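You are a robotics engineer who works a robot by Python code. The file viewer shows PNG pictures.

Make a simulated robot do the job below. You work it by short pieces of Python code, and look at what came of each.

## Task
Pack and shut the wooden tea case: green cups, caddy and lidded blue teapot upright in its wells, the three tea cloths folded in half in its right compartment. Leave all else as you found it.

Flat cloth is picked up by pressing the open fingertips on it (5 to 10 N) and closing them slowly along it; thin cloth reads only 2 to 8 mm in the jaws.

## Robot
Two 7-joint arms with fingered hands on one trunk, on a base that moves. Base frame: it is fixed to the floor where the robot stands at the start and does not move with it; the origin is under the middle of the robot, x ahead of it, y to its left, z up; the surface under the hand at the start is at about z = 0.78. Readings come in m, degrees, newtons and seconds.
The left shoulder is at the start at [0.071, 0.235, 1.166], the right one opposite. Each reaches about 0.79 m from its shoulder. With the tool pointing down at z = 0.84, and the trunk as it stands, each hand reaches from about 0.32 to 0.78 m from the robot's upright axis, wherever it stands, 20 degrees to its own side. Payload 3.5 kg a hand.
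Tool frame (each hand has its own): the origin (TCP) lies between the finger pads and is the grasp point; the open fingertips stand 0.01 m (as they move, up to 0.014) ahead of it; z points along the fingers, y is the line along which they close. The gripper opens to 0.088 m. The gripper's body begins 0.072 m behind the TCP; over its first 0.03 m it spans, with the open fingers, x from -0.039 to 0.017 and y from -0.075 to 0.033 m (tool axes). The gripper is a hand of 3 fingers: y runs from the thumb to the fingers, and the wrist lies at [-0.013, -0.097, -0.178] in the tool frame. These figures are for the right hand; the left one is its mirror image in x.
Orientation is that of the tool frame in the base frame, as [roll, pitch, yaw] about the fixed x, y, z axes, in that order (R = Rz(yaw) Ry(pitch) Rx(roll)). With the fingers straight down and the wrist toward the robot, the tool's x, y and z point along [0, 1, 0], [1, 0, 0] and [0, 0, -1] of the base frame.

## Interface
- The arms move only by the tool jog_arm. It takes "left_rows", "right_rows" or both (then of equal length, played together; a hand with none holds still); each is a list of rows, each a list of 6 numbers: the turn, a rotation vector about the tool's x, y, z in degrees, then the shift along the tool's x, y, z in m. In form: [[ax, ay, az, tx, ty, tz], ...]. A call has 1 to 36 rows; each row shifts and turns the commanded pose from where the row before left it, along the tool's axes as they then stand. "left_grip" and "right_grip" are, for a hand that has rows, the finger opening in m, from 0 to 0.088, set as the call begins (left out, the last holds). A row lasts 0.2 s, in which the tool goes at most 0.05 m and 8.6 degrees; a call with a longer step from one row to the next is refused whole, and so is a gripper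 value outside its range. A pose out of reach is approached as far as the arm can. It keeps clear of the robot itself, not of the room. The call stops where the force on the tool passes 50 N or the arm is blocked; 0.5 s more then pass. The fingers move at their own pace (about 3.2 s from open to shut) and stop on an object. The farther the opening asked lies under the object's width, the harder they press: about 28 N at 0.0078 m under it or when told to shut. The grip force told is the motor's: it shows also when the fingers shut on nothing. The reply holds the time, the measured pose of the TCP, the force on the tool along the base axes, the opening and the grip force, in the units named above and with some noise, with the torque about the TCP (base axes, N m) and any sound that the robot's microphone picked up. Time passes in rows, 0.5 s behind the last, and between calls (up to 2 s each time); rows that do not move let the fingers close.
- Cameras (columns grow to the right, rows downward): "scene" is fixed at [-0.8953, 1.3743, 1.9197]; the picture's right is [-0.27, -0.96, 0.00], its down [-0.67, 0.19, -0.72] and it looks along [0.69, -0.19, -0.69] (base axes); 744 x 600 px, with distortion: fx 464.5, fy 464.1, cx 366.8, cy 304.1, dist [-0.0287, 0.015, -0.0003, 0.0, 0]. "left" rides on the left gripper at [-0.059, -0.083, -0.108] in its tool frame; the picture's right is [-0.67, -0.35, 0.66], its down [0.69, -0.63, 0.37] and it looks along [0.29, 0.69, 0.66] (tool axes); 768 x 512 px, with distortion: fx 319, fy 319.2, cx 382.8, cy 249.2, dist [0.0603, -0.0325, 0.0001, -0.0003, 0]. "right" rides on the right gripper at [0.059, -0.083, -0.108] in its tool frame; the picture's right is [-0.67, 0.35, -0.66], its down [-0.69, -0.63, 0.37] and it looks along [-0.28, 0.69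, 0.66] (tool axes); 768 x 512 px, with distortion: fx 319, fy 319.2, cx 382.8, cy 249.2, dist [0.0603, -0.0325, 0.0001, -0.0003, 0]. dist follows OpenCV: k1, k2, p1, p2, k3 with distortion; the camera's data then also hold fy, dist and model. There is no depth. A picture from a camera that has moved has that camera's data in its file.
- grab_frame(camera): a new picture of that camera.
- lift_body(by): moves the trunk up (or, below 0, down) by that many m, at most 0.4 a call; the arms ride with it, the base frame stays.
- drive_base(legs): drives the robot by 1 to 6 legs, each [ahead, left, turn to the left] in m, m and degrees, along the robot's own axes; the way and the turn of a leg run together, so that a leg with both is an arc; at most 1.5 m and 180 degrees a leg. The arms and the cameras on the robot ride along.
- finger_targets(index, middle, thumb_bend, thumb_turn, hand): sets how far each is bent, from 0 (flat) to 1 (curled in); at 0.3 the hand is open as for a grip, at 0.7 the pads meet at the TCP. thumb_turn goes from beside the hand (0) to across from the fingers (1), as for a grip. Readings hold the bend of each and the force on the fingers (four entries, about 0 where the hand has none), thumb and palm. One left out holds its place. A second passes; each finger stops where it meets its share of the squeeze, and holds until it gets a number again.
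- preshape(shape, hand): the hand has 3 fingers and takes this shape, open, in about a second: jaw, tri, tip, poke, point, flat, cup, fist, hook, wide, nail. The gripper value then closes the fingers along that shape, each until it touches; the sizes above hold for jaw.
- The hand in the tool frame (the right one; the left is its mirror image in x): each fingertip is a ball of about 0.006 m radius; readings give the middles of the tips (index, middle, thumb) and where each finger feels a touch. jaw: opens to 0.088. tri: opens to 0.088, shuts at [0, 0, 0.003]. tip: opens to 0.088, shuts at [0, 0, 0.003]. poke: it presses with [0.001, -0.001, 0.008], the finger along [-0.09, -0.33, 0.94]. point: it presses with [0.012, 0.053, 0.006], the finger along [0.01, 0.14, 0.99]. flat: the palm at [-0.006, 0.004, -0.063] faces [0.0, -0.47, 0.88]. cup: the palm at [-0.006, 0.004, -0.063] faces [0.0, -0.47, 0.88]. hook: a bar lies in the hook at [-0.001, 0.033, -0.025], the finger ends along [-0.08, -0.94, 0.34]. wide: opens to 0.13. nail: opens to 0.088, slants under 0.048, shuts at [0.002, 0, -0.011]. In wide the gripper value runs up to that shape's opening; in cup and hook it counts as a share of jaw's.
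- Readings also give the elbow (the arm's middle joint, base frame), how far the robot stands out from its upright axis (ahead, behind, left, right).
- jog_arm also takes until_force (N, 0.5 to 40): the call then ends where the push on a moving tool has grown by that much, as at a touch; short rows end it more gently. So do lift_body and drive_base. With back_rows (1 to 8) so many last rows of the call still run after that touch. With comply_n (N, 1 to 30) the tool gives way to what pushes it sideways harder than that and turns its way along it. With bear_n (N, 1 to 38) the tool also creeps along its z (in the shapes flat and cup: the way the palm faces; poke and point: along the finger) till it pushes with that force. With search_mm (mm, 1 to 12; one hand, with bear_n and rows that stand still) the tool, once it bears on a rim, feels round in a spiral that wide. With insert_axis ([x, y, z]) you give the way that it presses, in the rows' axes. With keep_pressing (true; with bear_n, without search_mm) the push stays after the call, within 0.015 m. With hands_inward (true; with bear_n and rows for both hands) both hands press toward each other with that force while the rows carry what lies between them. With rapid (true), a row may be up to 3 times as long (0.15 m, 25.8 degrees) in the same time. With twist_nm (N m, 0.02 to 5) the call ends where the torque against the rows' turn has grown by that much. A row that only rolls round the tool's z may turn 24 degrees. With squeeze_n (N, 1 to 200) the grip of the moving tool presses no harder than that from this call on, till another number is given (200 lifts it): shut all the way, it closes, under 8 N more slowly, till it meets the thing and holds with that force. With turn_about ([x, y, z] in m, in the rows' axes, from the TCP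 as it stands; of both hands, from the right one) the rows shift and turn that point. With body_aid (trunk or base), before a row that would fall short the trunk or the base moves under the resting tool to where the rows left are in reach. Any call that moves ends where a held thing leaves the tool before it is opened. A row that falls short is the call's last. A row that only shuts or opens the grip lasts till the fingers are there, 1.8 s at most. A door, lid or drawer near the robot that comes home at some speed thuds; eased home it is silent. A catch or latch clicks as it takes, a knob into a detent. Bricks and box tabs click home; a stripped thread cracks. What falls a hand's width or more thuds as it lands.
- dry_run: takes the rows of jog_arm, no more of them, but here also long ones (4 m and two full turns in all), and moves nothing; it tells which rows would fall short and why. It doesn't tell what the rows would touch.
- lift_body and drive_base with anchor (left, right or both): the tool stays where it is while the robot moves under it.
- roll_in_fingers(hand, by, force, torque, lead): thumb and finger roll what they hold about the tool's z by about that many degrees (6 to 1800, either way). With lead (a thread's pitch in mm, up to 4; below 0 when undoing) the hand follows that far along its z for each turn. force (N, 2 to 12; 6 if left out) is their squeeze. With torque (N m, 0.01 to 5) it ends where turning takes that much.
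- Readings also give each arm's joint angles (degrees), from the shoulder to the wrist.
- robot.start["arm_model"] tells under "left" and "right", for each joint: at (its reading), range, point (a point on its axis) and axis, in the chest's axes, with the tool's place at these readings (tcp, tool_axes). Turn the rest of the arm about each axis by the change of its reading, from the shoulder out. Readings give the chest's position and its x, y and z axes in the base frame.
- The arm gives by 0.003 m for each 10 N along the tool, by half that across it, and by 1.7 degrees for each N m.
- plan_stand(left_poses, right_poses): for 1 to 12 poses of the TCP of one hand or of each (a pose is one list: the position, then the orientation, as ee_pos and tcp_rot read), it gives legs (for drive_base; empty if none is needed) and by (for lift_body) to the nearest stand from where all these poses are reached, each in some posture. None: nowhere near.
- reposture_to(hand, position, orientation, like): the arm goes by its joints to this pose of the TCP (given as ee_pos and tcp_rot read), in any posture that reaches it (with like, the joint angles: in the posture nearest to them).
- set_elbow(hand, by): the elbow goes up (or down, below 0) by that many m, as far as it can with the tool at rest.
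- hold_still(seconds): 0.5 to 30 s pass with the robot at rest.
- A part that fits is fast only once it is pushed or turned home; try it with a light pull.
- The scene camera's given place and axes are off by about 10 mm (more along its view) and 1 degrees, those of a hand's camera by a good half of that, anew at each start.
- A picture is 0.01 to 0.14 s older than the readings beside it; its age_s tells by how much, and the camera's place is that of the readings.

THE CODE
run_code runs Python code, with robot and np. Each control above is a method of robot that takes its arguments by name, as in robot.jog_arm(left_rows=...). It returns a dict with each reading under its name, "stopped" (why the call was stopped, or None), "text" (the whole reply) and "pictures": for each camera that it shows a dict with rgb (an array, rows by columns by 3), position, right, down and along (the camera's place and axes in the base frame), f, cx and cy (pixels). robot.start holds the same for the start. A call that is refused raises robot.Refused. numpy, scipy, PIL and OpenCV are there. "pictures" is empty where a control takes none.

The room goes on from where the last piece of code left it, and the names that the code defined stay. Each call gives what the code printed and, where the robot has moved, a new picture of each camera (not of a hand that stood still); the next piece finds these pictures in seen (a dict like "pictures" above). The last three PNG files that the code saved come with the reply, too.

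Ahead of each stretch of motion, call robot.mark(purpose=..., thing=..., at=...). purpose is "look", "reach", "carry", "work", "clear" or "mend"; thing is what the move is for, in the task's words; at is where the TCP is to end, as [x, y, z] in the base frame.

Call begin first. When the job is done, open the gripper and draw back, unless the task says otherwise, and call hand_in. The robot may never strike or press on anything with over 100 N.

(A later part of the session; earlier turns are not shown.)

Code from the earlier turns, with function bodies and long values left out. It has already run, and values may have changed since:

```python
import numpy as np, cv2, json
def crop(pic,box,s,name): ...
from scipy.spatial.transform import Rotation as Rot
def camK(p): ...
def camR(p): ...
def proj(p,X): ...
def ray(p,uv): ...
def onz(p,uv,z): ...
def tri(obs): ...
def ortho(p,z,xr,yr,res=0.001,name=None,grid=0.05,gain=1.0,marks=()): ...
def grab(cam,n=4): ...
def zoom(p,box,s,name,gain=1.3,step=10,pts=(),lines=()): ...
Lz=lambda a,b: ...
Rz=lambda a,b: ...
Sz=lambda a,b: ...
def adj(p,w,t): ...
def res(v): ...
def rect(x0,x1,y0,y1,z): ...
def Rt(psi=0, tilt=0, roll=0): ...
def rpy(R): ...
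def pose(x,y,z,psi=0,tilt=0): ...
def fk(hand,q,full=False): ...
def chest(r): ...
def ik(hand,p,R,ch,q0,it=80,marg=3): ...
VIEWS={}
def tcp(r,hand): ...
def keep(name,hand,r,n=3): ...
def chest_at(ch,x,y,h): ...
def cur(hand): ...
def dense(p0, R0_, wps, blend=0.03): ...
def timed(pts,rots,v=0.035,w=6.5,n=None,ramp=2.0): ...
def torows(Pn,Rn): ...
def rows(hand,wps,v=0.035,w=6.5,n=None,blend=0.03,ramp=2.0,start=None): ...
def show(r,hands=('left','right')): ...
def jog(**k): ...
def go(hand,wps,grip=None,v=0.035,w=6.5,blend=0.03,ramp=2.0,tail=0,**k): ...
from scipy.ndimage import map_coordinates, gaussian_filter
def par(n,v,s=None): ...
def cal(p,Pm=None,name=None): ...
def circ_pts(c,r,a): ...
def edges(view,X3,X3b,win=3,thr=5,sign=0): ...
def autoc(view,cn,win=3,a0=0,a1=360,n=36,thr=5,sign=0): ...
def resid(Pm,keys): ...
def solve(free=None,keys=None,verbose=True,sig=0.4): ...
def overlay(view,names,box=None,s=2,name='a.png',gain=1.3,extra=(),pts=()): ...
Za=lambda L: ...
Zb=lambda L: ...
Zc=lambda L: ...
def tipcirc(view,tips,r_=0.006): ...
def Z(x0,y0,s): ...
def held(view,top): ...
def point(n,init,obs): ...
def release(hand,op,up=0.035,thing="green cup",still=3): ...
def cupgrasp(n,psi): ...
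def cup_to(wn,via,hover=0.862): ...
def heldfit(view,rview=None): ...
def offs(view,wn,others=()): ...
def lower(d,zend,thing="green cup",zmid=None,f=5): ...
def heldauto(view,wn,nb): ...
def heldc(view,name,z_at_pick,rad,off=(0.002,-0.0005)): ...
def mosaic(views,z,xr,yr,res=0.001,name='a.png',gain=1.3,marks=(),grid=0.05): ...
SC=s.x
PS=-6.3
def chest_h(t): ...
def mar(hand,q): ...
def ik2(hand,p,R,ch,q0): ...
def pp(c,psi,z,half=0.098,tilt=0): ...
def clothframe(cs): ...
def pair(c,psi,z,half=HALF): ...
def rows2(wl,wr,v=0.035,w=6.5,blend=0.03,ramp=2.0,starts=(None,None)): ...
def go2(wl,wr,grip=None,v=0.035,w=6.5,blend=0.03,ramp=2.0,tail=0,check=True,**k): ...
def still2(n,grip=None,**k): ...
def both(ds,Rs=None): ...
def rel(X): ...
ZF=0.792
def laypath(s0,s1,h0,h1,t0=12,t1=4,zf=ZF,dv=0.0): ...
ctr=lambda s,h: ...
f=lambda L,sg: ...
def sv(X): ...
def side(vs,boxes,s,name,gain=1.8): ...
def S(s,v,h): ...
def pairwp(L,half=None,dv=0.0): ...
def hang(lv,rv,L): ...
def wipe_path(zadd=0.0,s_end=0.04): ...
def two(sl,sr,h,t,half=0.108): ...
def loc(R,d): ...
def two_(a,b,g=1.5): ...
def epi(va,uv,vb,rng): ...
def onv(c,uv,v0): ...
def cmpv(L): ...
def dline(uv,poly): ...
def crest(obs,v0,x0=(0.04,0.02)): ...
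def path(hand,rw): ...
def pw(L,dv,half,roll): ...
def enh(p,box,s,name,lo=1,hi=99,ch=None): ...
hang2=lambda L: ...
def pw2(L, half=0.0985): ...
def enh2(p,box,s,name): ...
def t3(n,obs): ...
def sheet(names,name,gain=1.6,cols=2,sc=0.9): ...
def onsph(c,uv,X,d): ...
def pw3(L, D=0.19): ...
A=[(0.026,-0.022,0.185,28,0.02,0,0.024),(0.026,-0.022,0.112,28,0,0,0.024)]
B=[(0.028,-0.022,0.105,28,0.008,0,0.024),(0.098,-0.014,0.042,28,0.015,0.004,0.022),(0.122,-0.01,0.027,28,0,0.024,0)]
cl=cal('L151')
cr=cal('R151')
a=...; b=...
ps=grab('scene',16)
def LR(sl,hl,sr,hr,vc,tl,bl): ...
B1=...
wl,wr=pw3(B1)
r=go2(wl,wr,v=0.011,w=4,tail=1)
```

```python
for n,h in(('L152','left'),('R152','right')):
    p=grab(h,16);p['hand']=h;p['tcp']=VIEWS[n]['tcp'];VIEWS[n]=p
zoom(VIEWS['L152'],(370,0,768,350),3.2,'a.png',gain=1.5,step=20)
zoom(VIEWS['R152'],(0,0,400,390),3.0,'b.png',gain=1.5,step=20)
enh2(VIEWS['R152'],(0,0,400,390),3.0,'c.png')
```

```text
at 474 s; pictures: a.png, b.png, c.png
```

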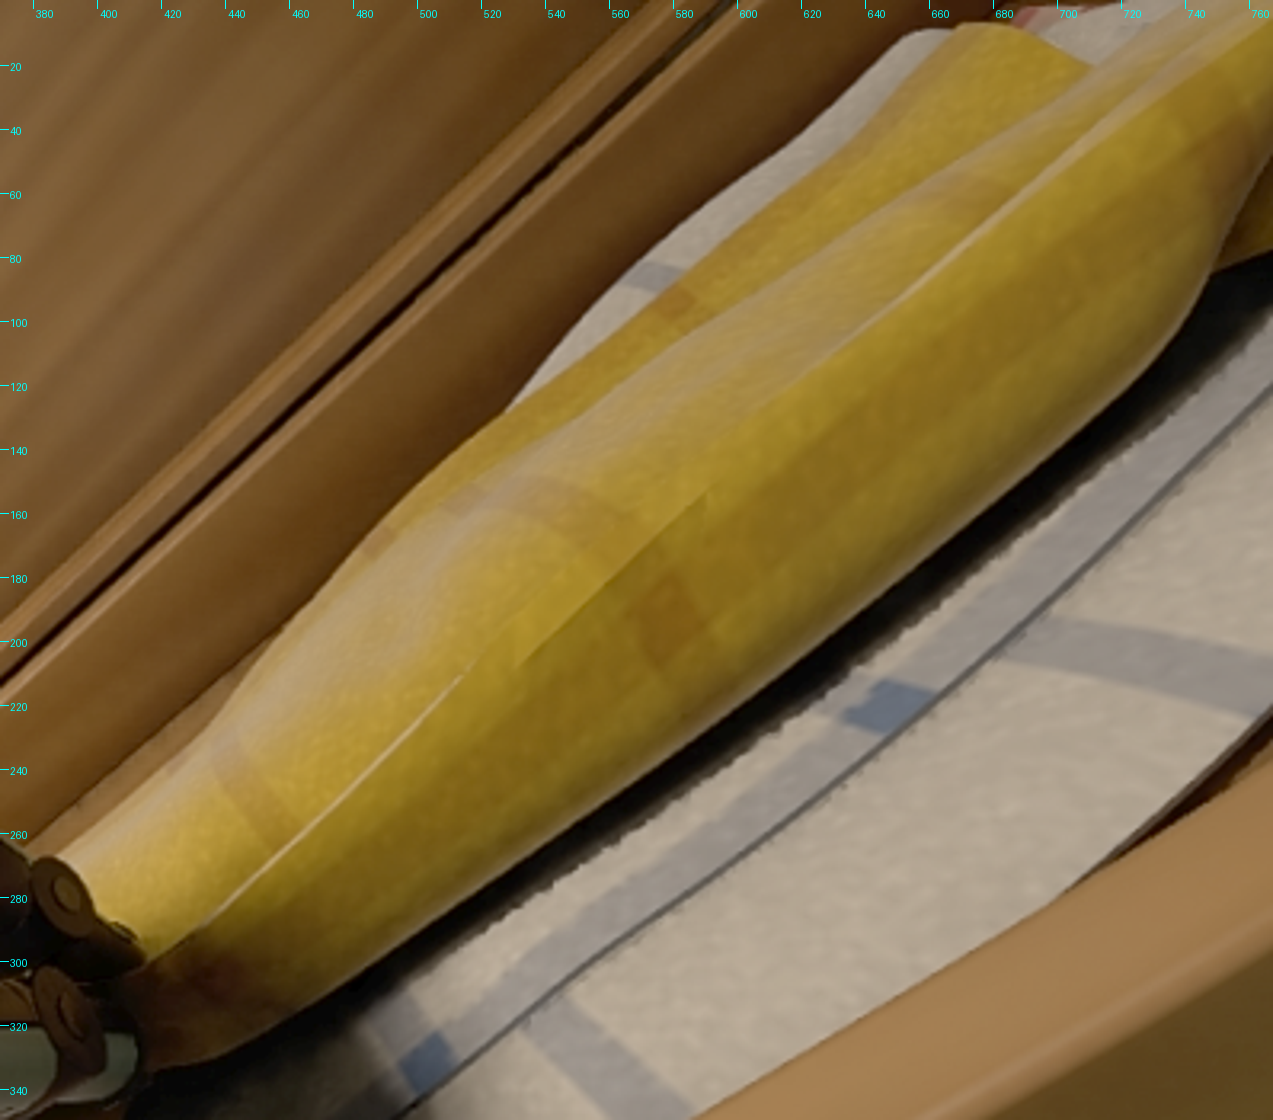

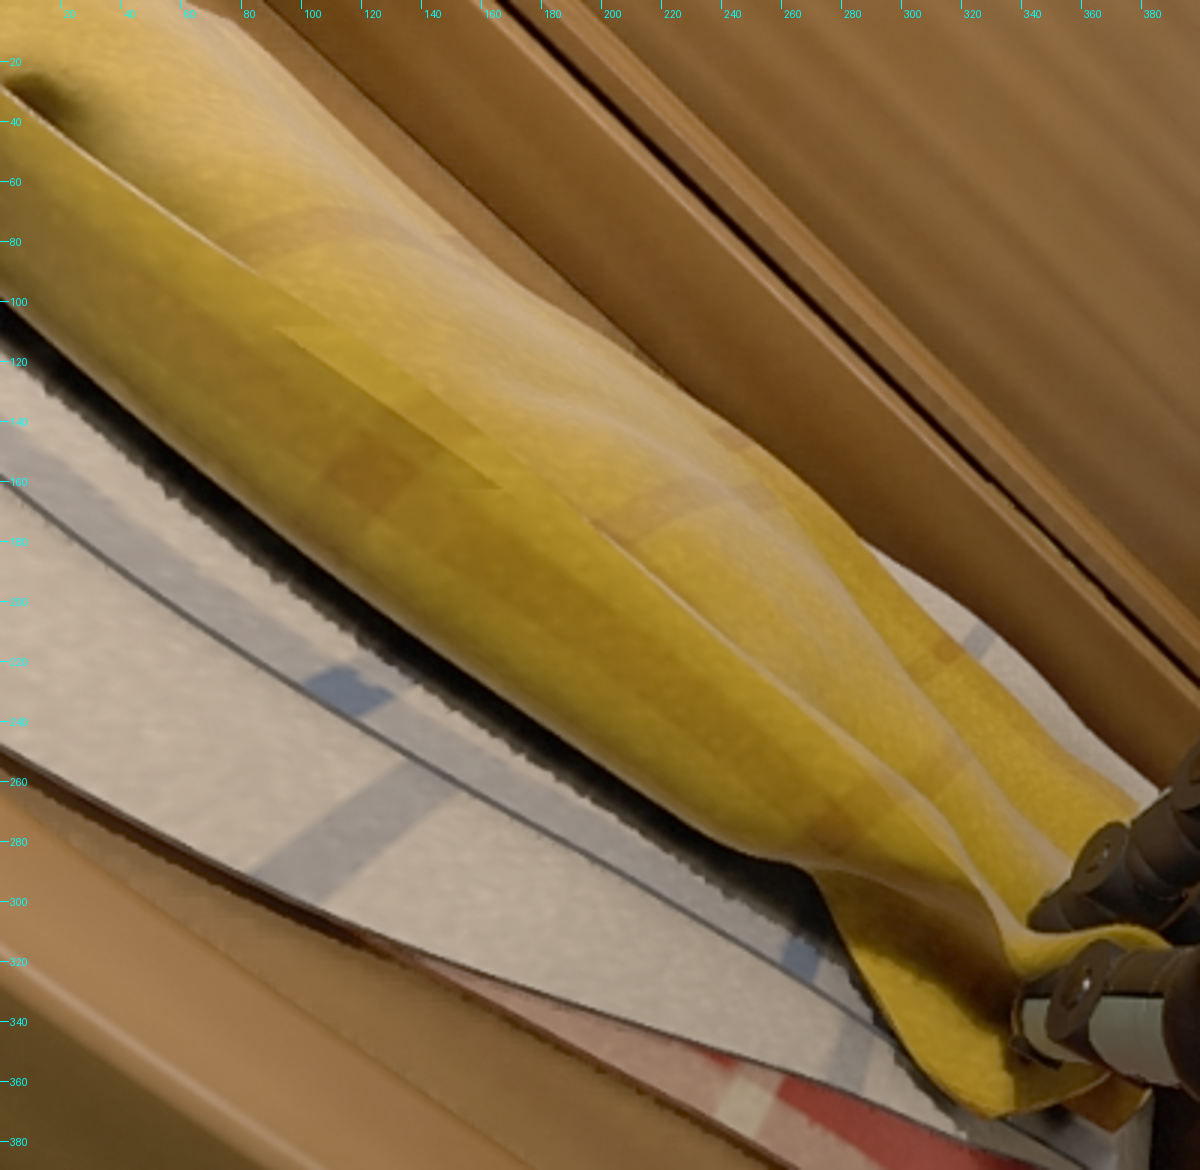

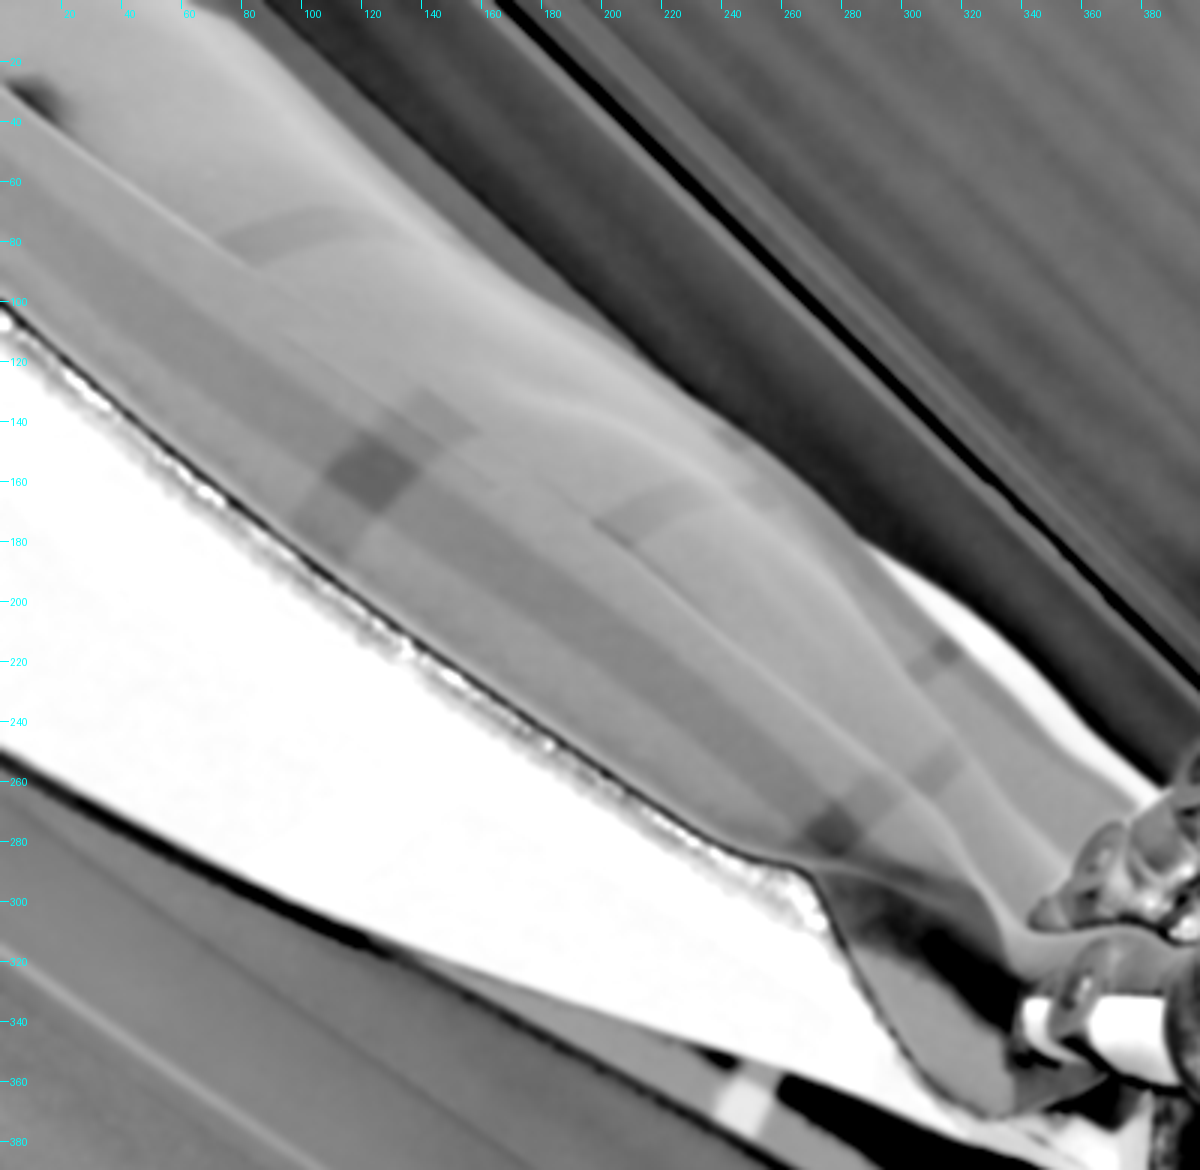

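```python
hang('L152','R152',[('half mid',(577,193),(123,158)),('border right',(580,94),(315,217)),('border mid',(488,168),(244,147)),('q3 mid',(515,157),(250,166)),('q3 right',(668,58),(320,253)),('half right',(745,42),(277,276))])
cl=cal('L152');cr=cal('R152')
for uv in[(668,8),(690,9),(710,20)]:print('bottom right corner',[sv(onz(cl,uv,ZF+h)[0]) for h in(0.012,0.02,0.03)])
for uv in[(372,375),(355,366),(380,365),(332,371)]:print('piece',[sv(onz(cr,uv,ZF+h)[0]) for h in(0.012,0.02,0.03)])
print('q3 left',t3('q3left',[('L152',(440,235)),('R152',(135,77))]))
zoom(VIEWS['R152'],(280,290,420,410),8,'b.png',gain=2.0,step=20)
enh2(VIEWS['L152'],(370,0,768,350),3.2,'c.png')
```

```text
half mid [ 0.127 -0.002  0.026] 1.0
border right [ 0.034 -0.059  0.012] 0.5
border mid [0.029 0.002 0.012] 0.4
q3 mid [ 0.043 -0.011  0.012] 0.4
q3 right [ 0.077 -0.075  0.018] 2.6
half right [ 0.123 -0.065  0.028] 2.6
bottom right corner [array([ 0.025, -0.119,  0.012]), array([ 0.043, -0.106,  0.02 ]), array([ 0.067, -0.089,  0.03 ])]
bottom right corner [array([ 0.044, -0.114,  0.012]), array([ 0.061, -0.102,  0.02 ]), array([ 0.082, -0.085,  0.03 ])]
bottom right corner [array([ 0.066, -0.103,  0.012]), array([ 0.081, -0.091,  0.02 ]), array([ 0.1  , -0.077,  0.03 ])]
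piece [array([ 0.115, -0.129,  0.012]), array([ 0.124, -0.124,  0.02 ]), array([ 0.135, -0.117,  0.03 ])]
piece [array([ 0.117, -0.119,  0.012]), array([ 0.126, -0.114,  0.02 ]), array([ 0.138, -0.108,  0.03 ])]
piece [array([ 0.105, -0.133,  0.012]), array([ 0.115, -0.127,  0.02 ]), array([ 0.128, -0.12 ,  0.03 ])]
piece [array([ 0.128, -0.109,  0.012]), array([ 0.136, -0.105,  0.02 ]), array([ 0.147, -0.1  ,  0.03 ])]
q3left [0.062 0.049 0.015] 1.7
q3 left None
at 474 s; pictures: b.png, c.png
```

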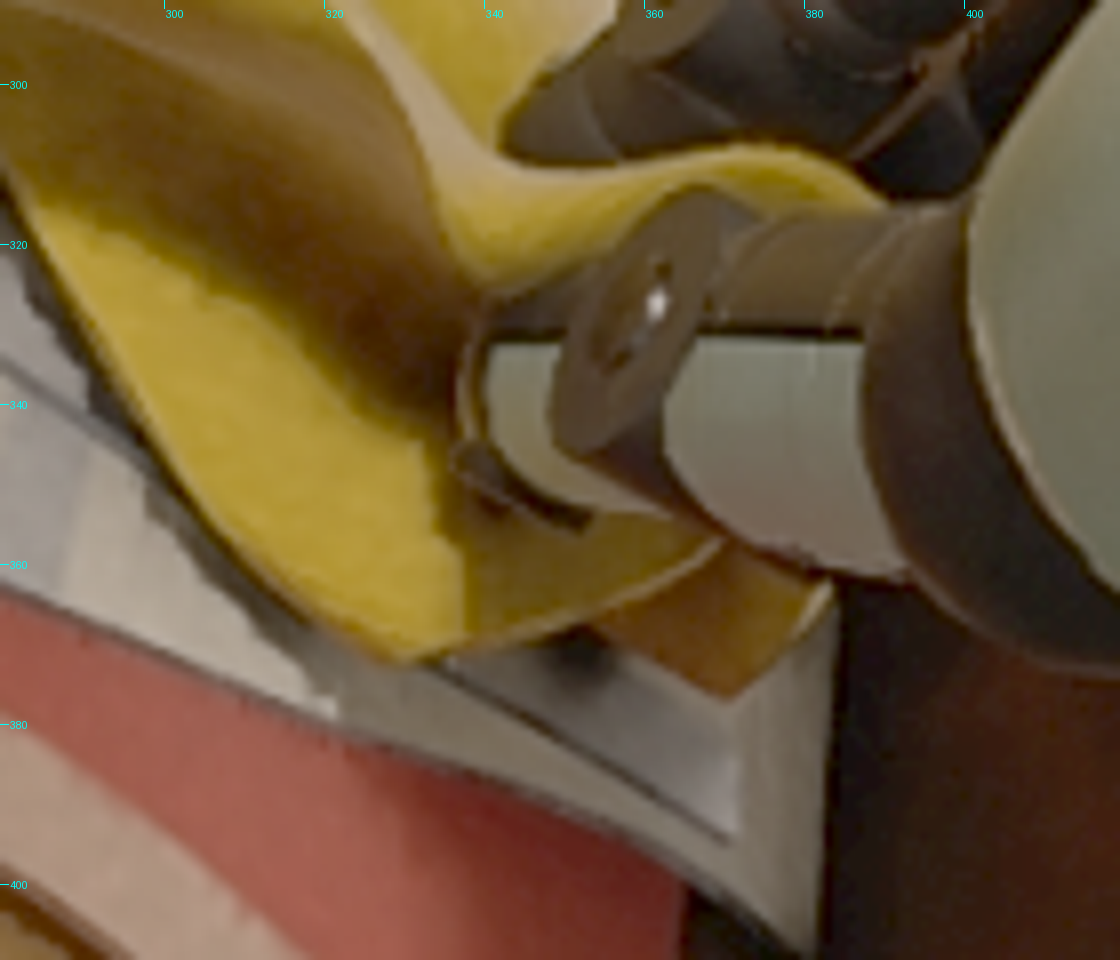

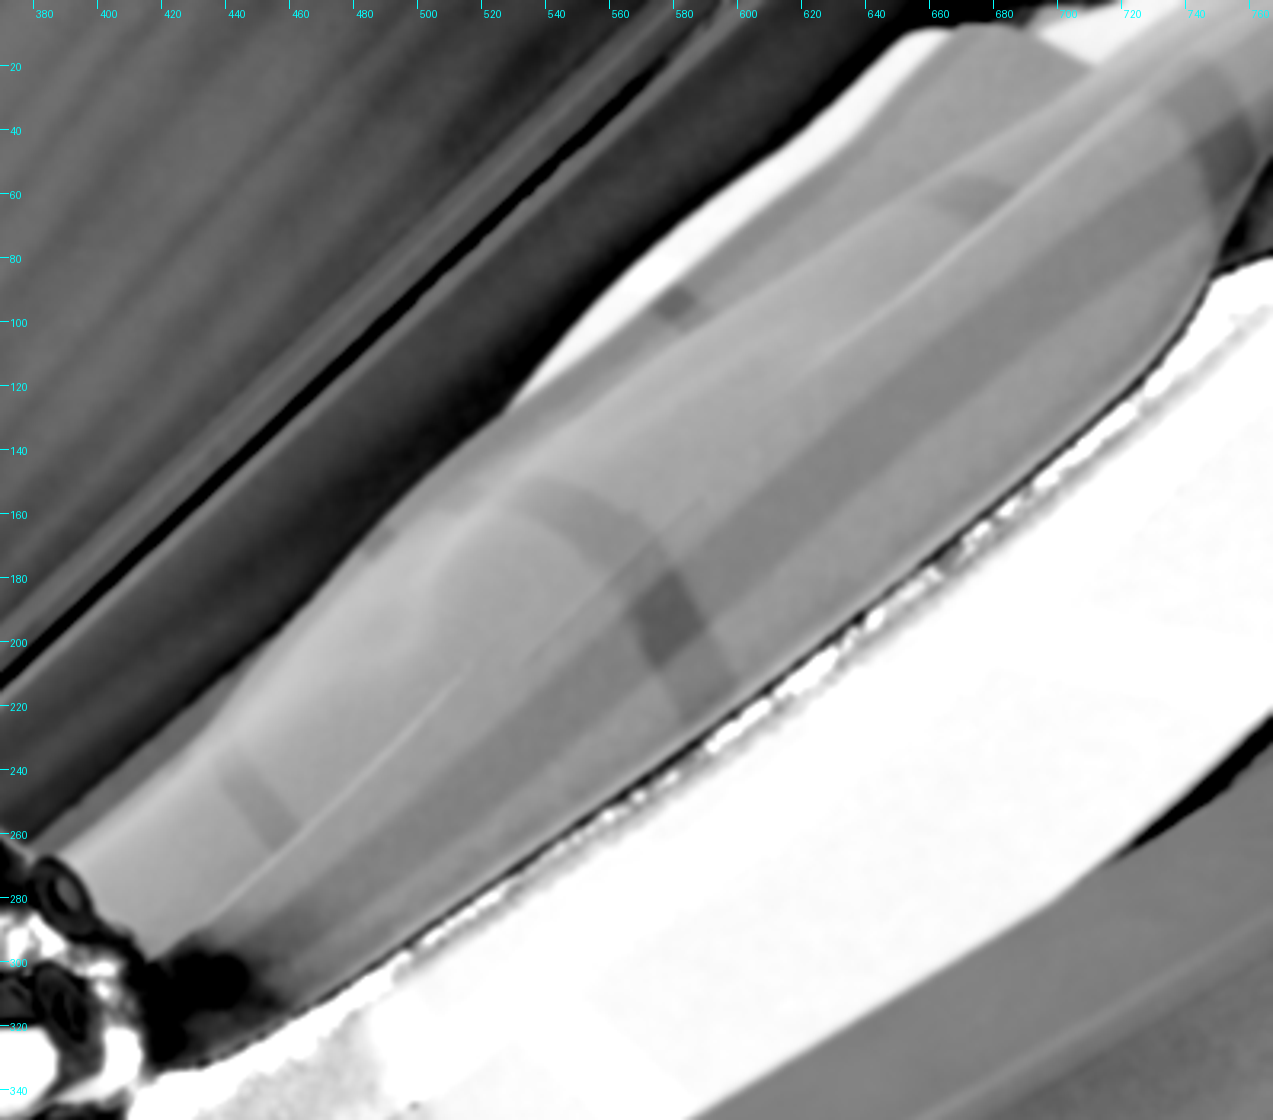

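```python
def enh3(p,box,s,name,sg=0.8):
    x0,y0,x1,y1=box;g=p['rgb'].astype(float)
    k=np.log(g[...,1]+1)-np.log(g[...,0]+1);k=gaussian_filter(k,sg);a=k[y0:y1,x0:x1]
    m=(g[...,2]<0.75*g[...,1])[y0:y1,x0:x1]&(a>np.median(a)-0.15)
    l,h=np.percentile(a[m],[3,97])
    q=dict(p);q['rgb']=np.repeat((np.clip((k-l)/(h-l),0,1)*255).astype(np.uint8)[...,None],3,2);zoom(q,box,s,name,gain=1,step=10)
enh3(VIEWS['R152'],(180,120,390,320),6,'a.png')
enh3(VIEWS['L152'],(470,0,768,200),4.5,'b.png')
zoom(VIEWS['L152'],(600,0,768,110),8,'c.png',gain=1.2,step=10)
```

```text
at 474 s; pictures: a.png, b.png, c.png
```

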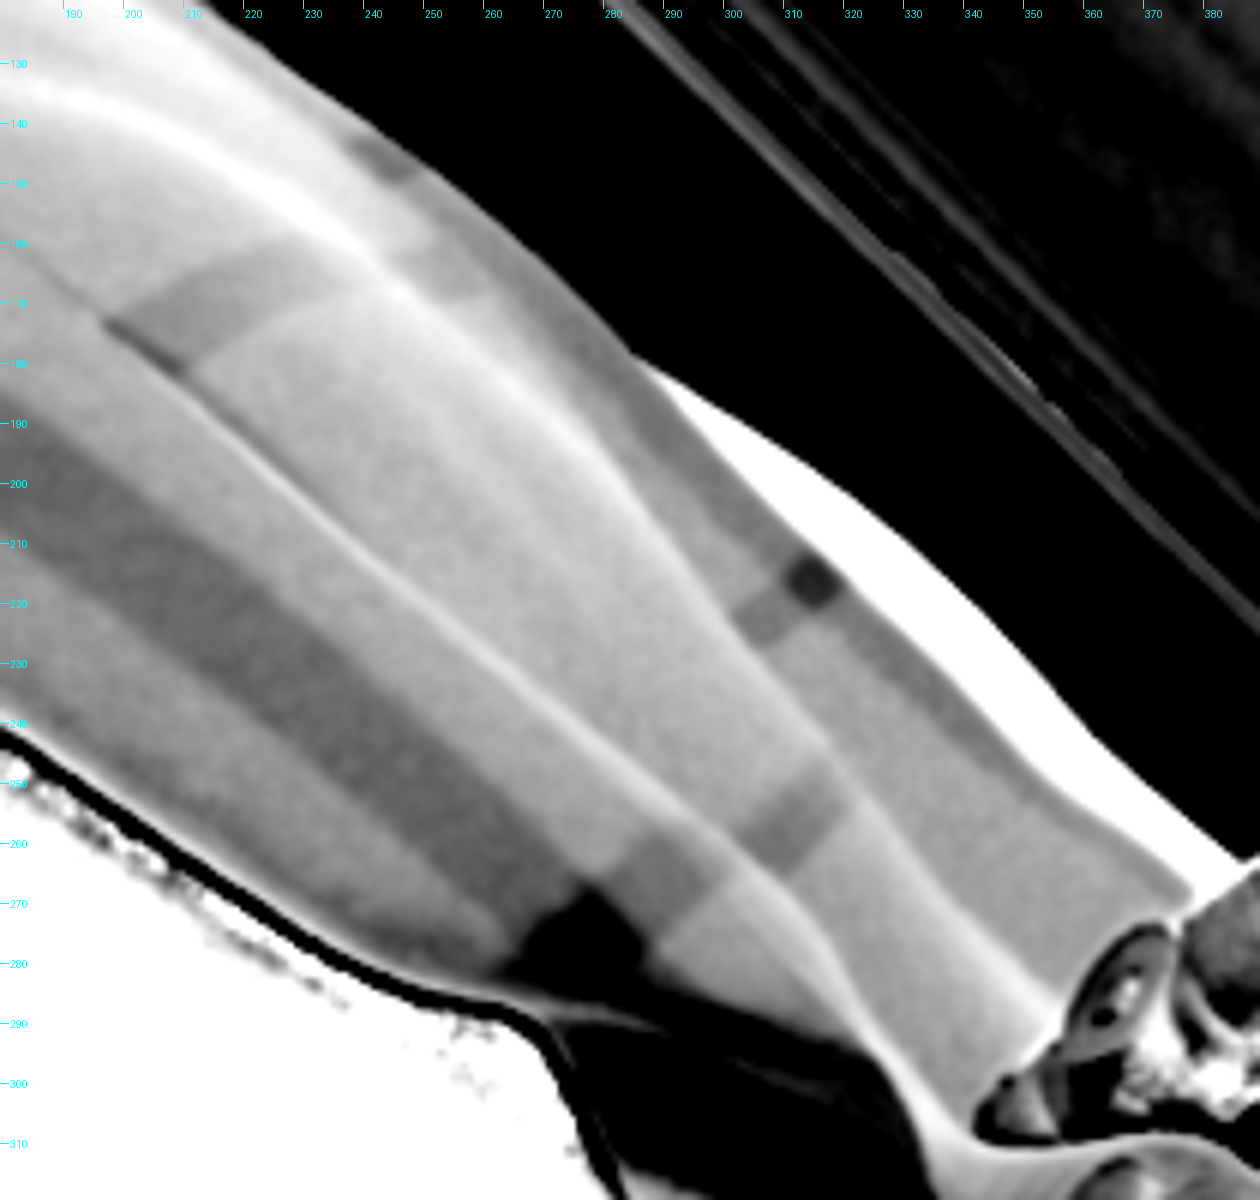

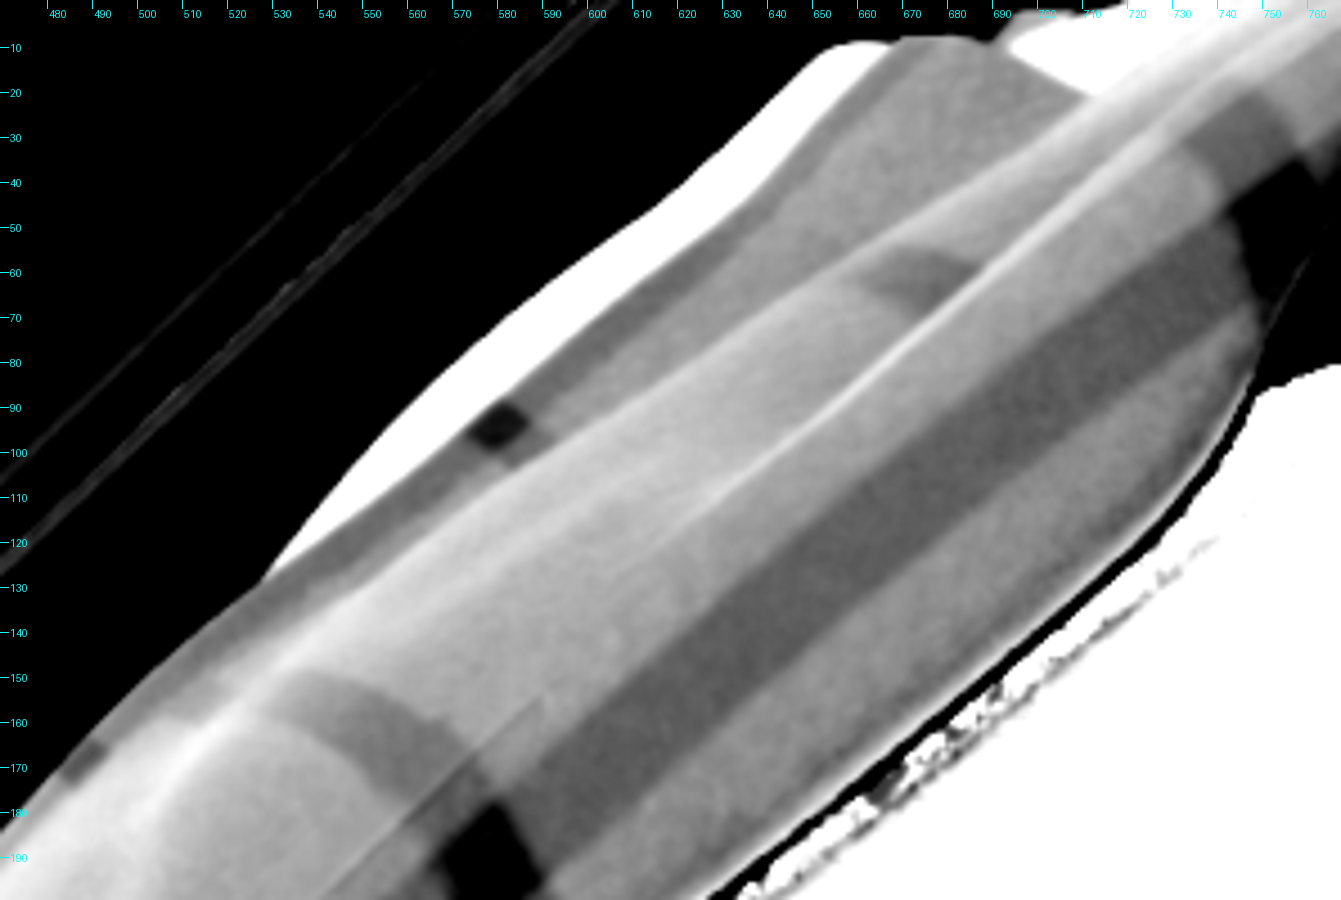

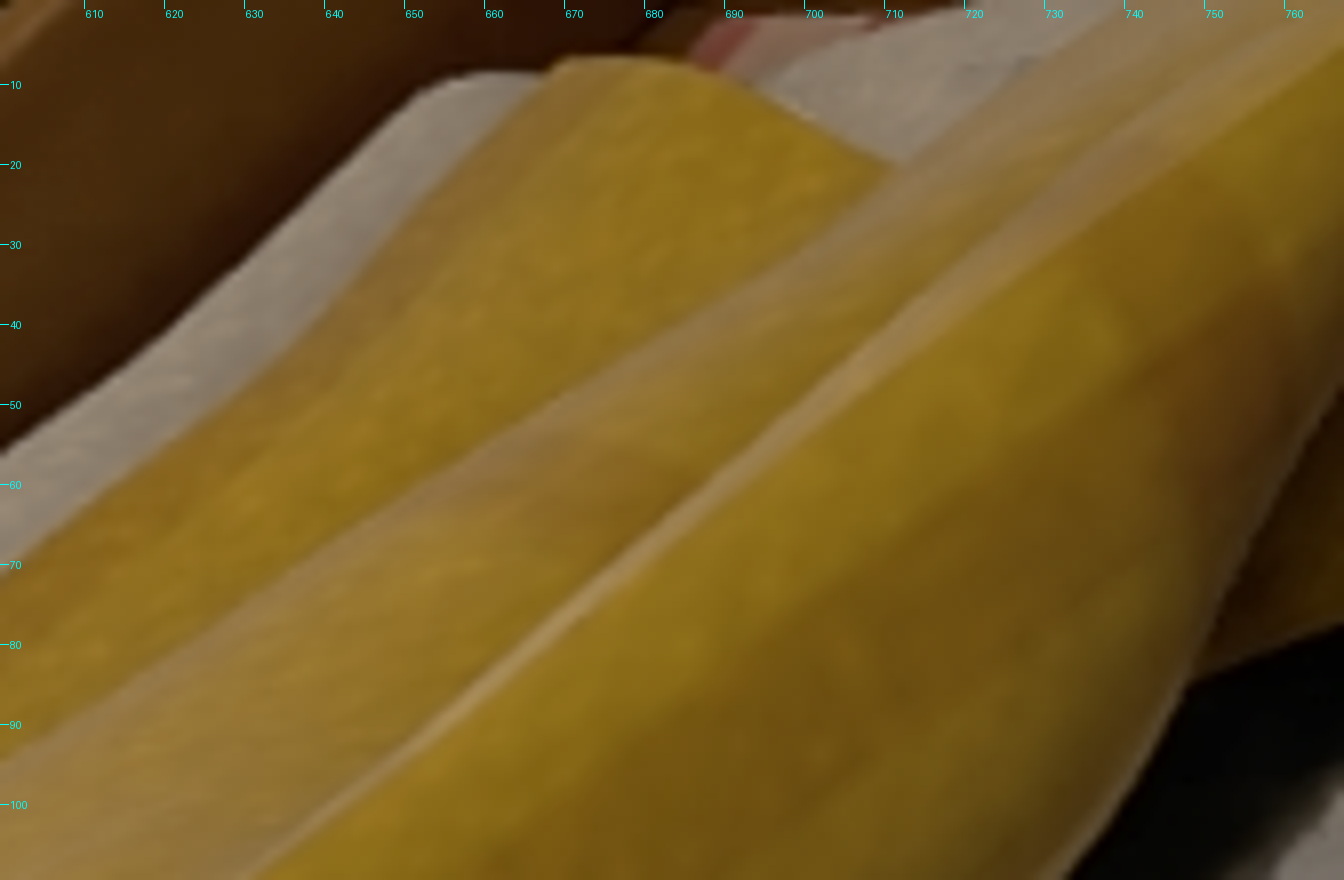

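```python
def curve3(lv,rv,PL,PR,n=60):
    cl,cr=cal(lv),cal(rv)
    def dens(P):
        P=np.array(P,float);t=np.r_[0,np.cumsum(np.linalg.norm(np.diff(P,axis=0),axis=1))];u=np.linspace(0,t[-1],n)
        return np.c_[np.interp(u,t,P[:,0]),np.interp(u,t,P[:,1])]
    D=dens(PL);ol,orr=np.array(cl['position']),np.array(cr['position']);dl=ray(cl,D);dl/=np.linalg.norm(dl,axis=1)[:,None]
    for q in PR:
        d=ray(cr,q)[0];d/=np.linalg.norm(d);nn=np.cross(orr-ol,d);nn/=np.linalg.norm(nn);e=np.abs(dl@nn);i=e.argmin()
        X,er=tri([(cl,tuple(D[i])),(cr,q)]);print(q,D[i].round(),sv(X),round(float(np.abs(er).max()),1))
print('mid');curve3('L152','R152',[(568,174),(557,165),(545,157),(533,153),(522,156),(510,156)],[(205,177),(217,170),(228,166),(239,164),(248,165),(256,164)])
print('right');curve3('L152','R152',[(682,64),(674,60),(666,58),(658,58),(654,59)],[(306,262),(311,257),(315,253),(319,249)])
print('ridge',t3('r',[('L152',(574,170)),('R152',(150,137))]),t3('r2',[('L152',(740,24)),('R152',(293,259))]))
```

```text
mid
(205, 177) [557. 165.] [ 0.091 -0.013  0.018] 0.0
(217, 170) [546. 158.] [ 0.084 -0.013  0.021] 0.1
(228, 166) [536. 154.] [ 0.075 -0.013  0.021] 0.1
(239, 164) [522. 156.] [ 0.059 -0.011  0.017] 0.1
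(248, 165) [515. 156.] [ 0.046 -0.011  0.014] 0.1
(256, 164) [510. 156.] [ 0.035 -0.011  0.011] 0.8
right
(306, 262) [681.  64.] [ 0.086 -0.072  0.016] 0.1
(311, 257) [672.  60.] [ 0.083 -0.072  0.018] 0.1
(315, 253) [664.  58.] [ 0.079 -0.072  0.019] 0.0
(319, 249) [654.  59.] [ 0.072 -0.073  0.019] 0.3
r [ 0.126 -0.005  0.036] 6.0
r2 [ 0.122 -0.065  0.036] 2.9
ridge None None
at 474 s; pictures: none, as the robot has not moved
```

```python
robot.mark(purpose='work',thing='yellow tea cloth',at=list(map(float,S(0.088,-0.104,0.032))))
wl,wr=pw3([LR(0.12,0.03,0.088,0.033,-0.0105,22,0)])
wr=[(wr[0][0],Rot.from_euler('z',PS+9,degrees=True).as_matrix()@Rt(0,35,4),0)]
r=go2(wl,wr,v=0.006,w=3,tail=1)
keep('L153','left',r,12);keep('R153','right',r,12)
zoom(VIEWS['L153'],(370,0,768,350),3.2,'a.png',gain=1.5,step=20)
zoom(VIEWS['R153'],(0,0,420,420),3.0,'b.png',gain=1.5,step=20)
```

```text
t 475.9 stopped: None
left pos [0.7474, -0.0988, 0.8221] rot [158.1, 4.5, 91.4] F [-1.2, -1.8, 0.2] T [0.31, -0.12, 0.1] open 0.0 gf 10.2 ff [0.0, 0.1, 0.1, 0.0, 0.1, 0.0] q [53.4, 11.5, -47.2, 71.3, 9.0, -77.0, 96.3] el [0.426, 0.159, 0.957]
right pos [0.7581, -0.2889, 0.8247] rot [145.0, -3.5, 94.8] F [-0.6, 0.5, 0.0] T [0.03, 0.14, -0.05] open 0.0 gf 10.1 ff [0.0, 0.0, 0.0, 0.1, 0.0, 0.0] q [37.8, 28.8, -29.9, 77.5, 5.4, -29.6, 55.0] el [0.306, -0.417, 0.933]
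  >> left joints allow a turn about the tool's z of: [70.0, -60.0]
  >> right joints allow a turn about the tool's z of: [80.0, -120.0]
at 476 s; pictures: scene, right, left, a.png, b.png
```

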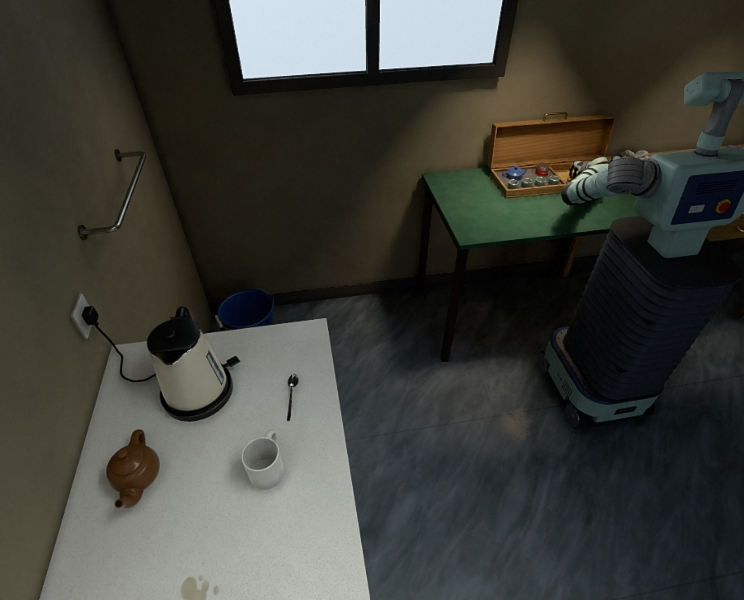

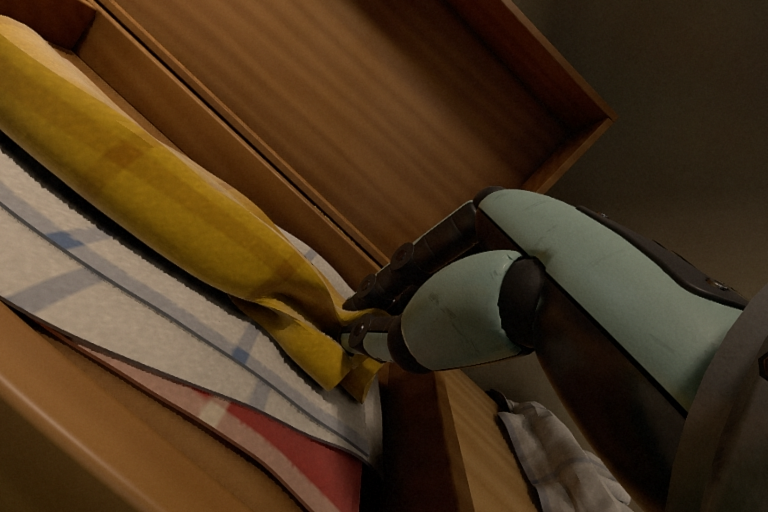

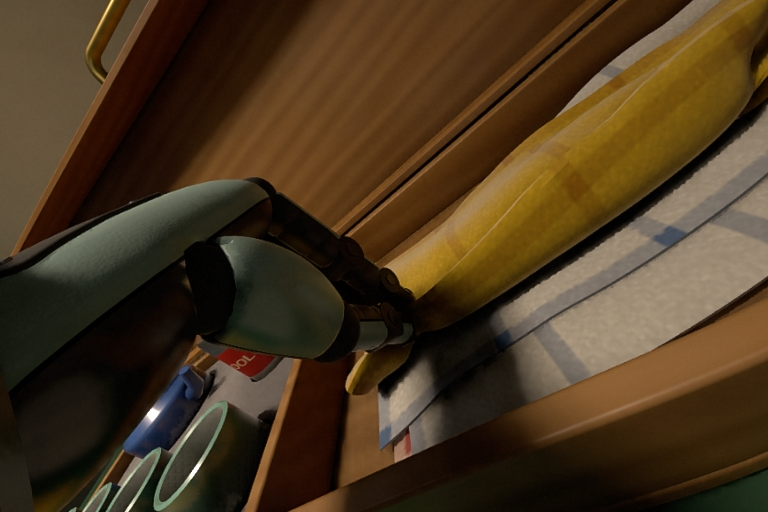

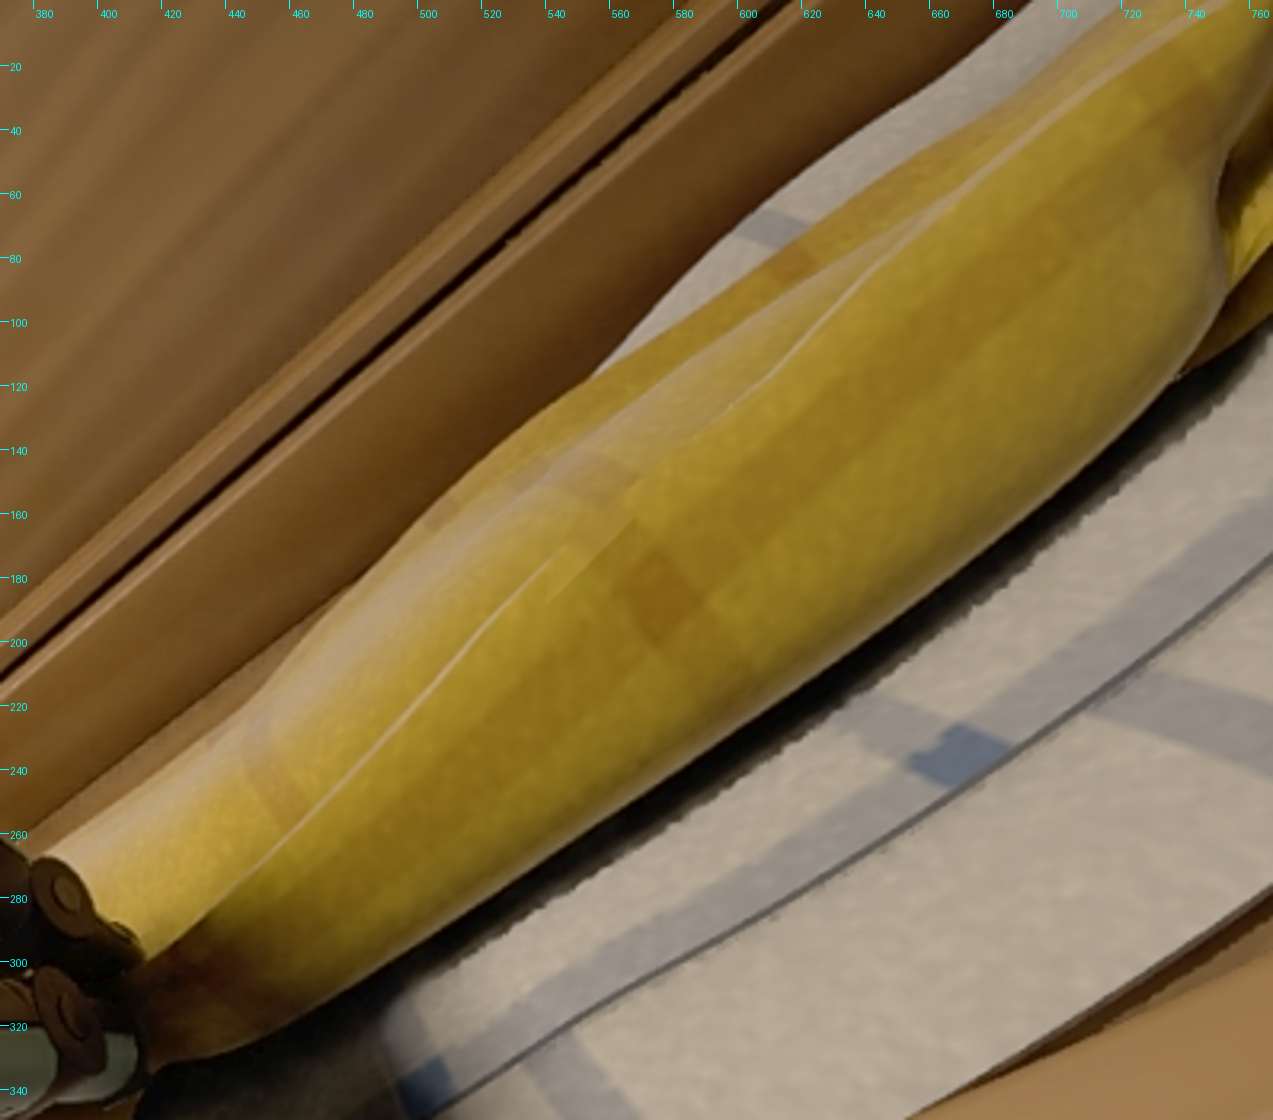

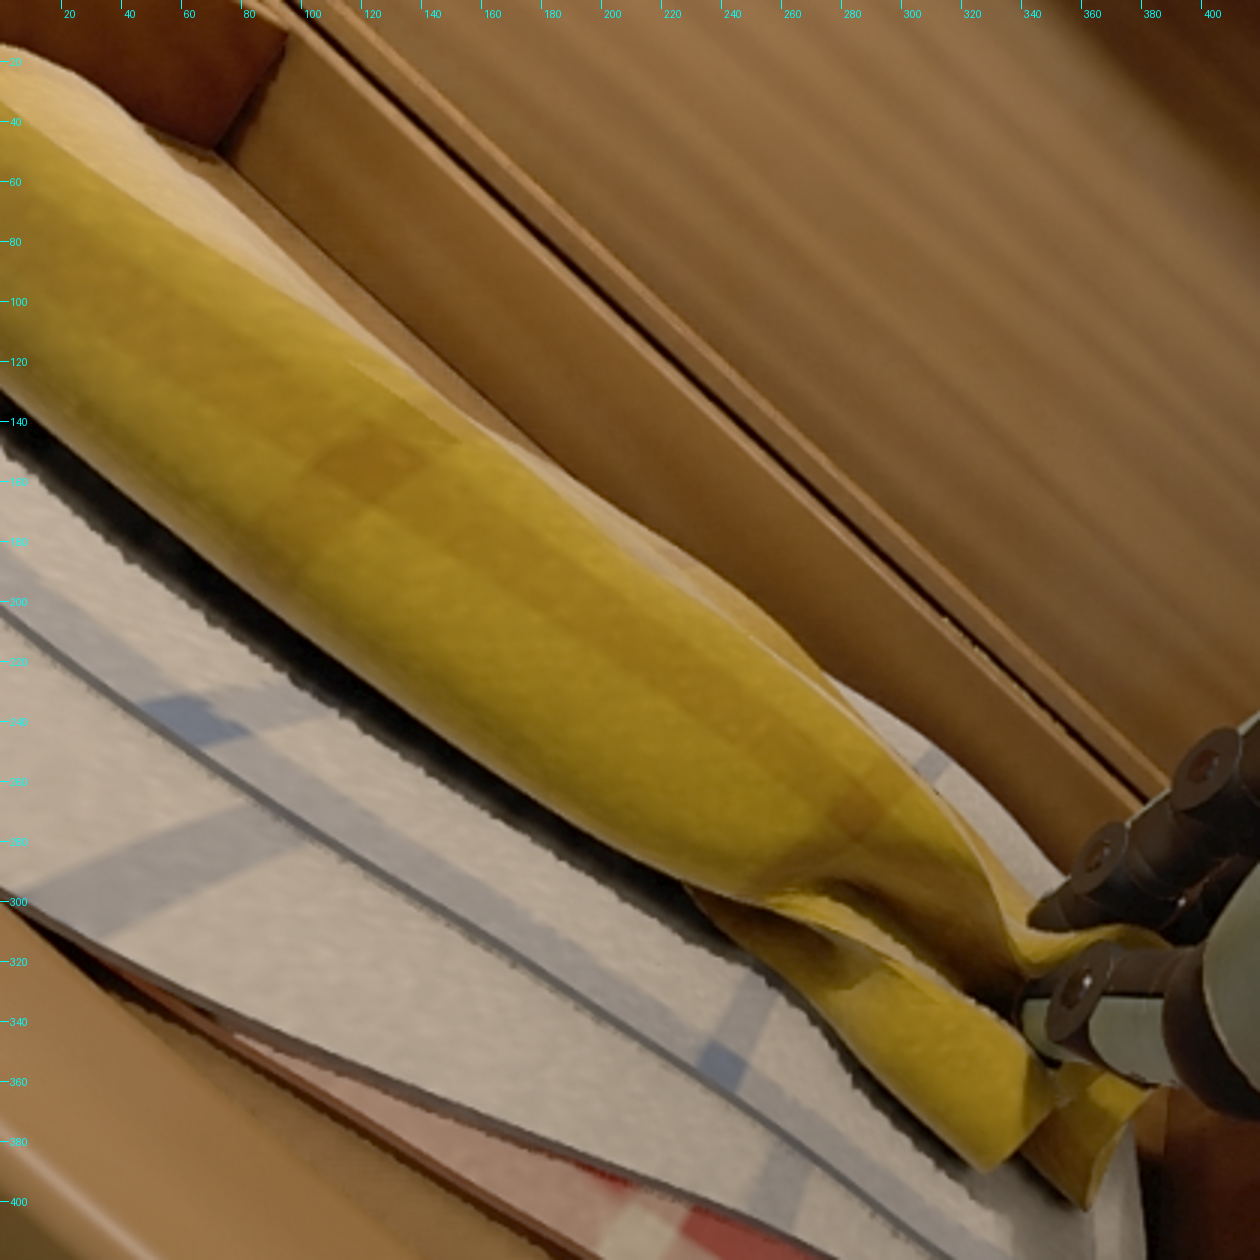

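```python
cl=cal('L153');cr=cal('R153')
for n,uv in[('piece tip',(362,402)),('piece left',(342,386)),('piece top',(384,365)),('bottom fold tip',(330,389))]:print(n,[sv(onz(cr,uv,ZF+h)[0]) for h in(0.012,0.016,0.02)])
hang('L153','R153',[('half mid',(576,187),(122,154))])
for n,uv in[('border right',(616,82)),('border mid',(507,160)),('top mid end',(533,150)),('top edge',(640,80)),('top edge',(660,66))]:print(n,[sv(onz(cl,uv,ZF+h)[0]) for h in(0.012,0.016,0.02)])
enh3(VIEWS['R153'],(260,290,400,420),8,'a.png')
zoom(VIEWS['R153'],(260,290,400,420),8,'b.png',gain=1.6,step=10)
enh3(VIEWS['L153'],(470,0,768,200),4.5,'c.png')
```

```text
piece tip [array([ 0.105, -0.124,  0.012]), array([ 0.112, -0.121,  0.016]), array([ 0.119, -0.119,  0.02 ])]
piece left [array([ 0.107, -0.113,  0.012]), array([ 0.113, -0.111,  0.016]), array([ 0.12 , -0.109,  0.02 ])]
piece top [array([ 0.066, -0.133,  0.012]), array([ 0.075, -0.13 ,  0.016]), array([ 0.083, -0.127,  0.02 ])]
bottom fold tip [array([ 0.113, -0.109,  0.012]), array([ 0.119, -0.107,  0.016]), array([ 0.126, -0.105,  0.02 ])]
half mid [ 0.118 -0.003  0.029] 2.1
border right [array([ 0.036, -0.058,  0.012]), array([ 0.044, -0.054,  0.016]), array([ 0.053, -0.051,  0.02 ])]
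border mid [array([0.03 , 0.003, 0.012]), array([0.038, 0.004, 0.016]), array([0.047, 0.004, 0.02 ])]
top mid end [array([ 0.04 , -0.01 ,  0.012]), array([ 0.049, -0.008,  0.016]), array([ 0.057, -0.007,  0.02 ])]
top edge [array([ 0.05 , -0.06 ,  0.012]), array([ 0.058, -0.057,  0.016]), array([ 0.066, -0.053,  0.02 ])]
top edge [array([ 0.051, -0.069,  0.012]), array([ 0.059, -0.065,  0.016]), array([ 0.067, -0.061,  0.02 ])]
at 476 s; pictures: a.png, b.png, c.png
```

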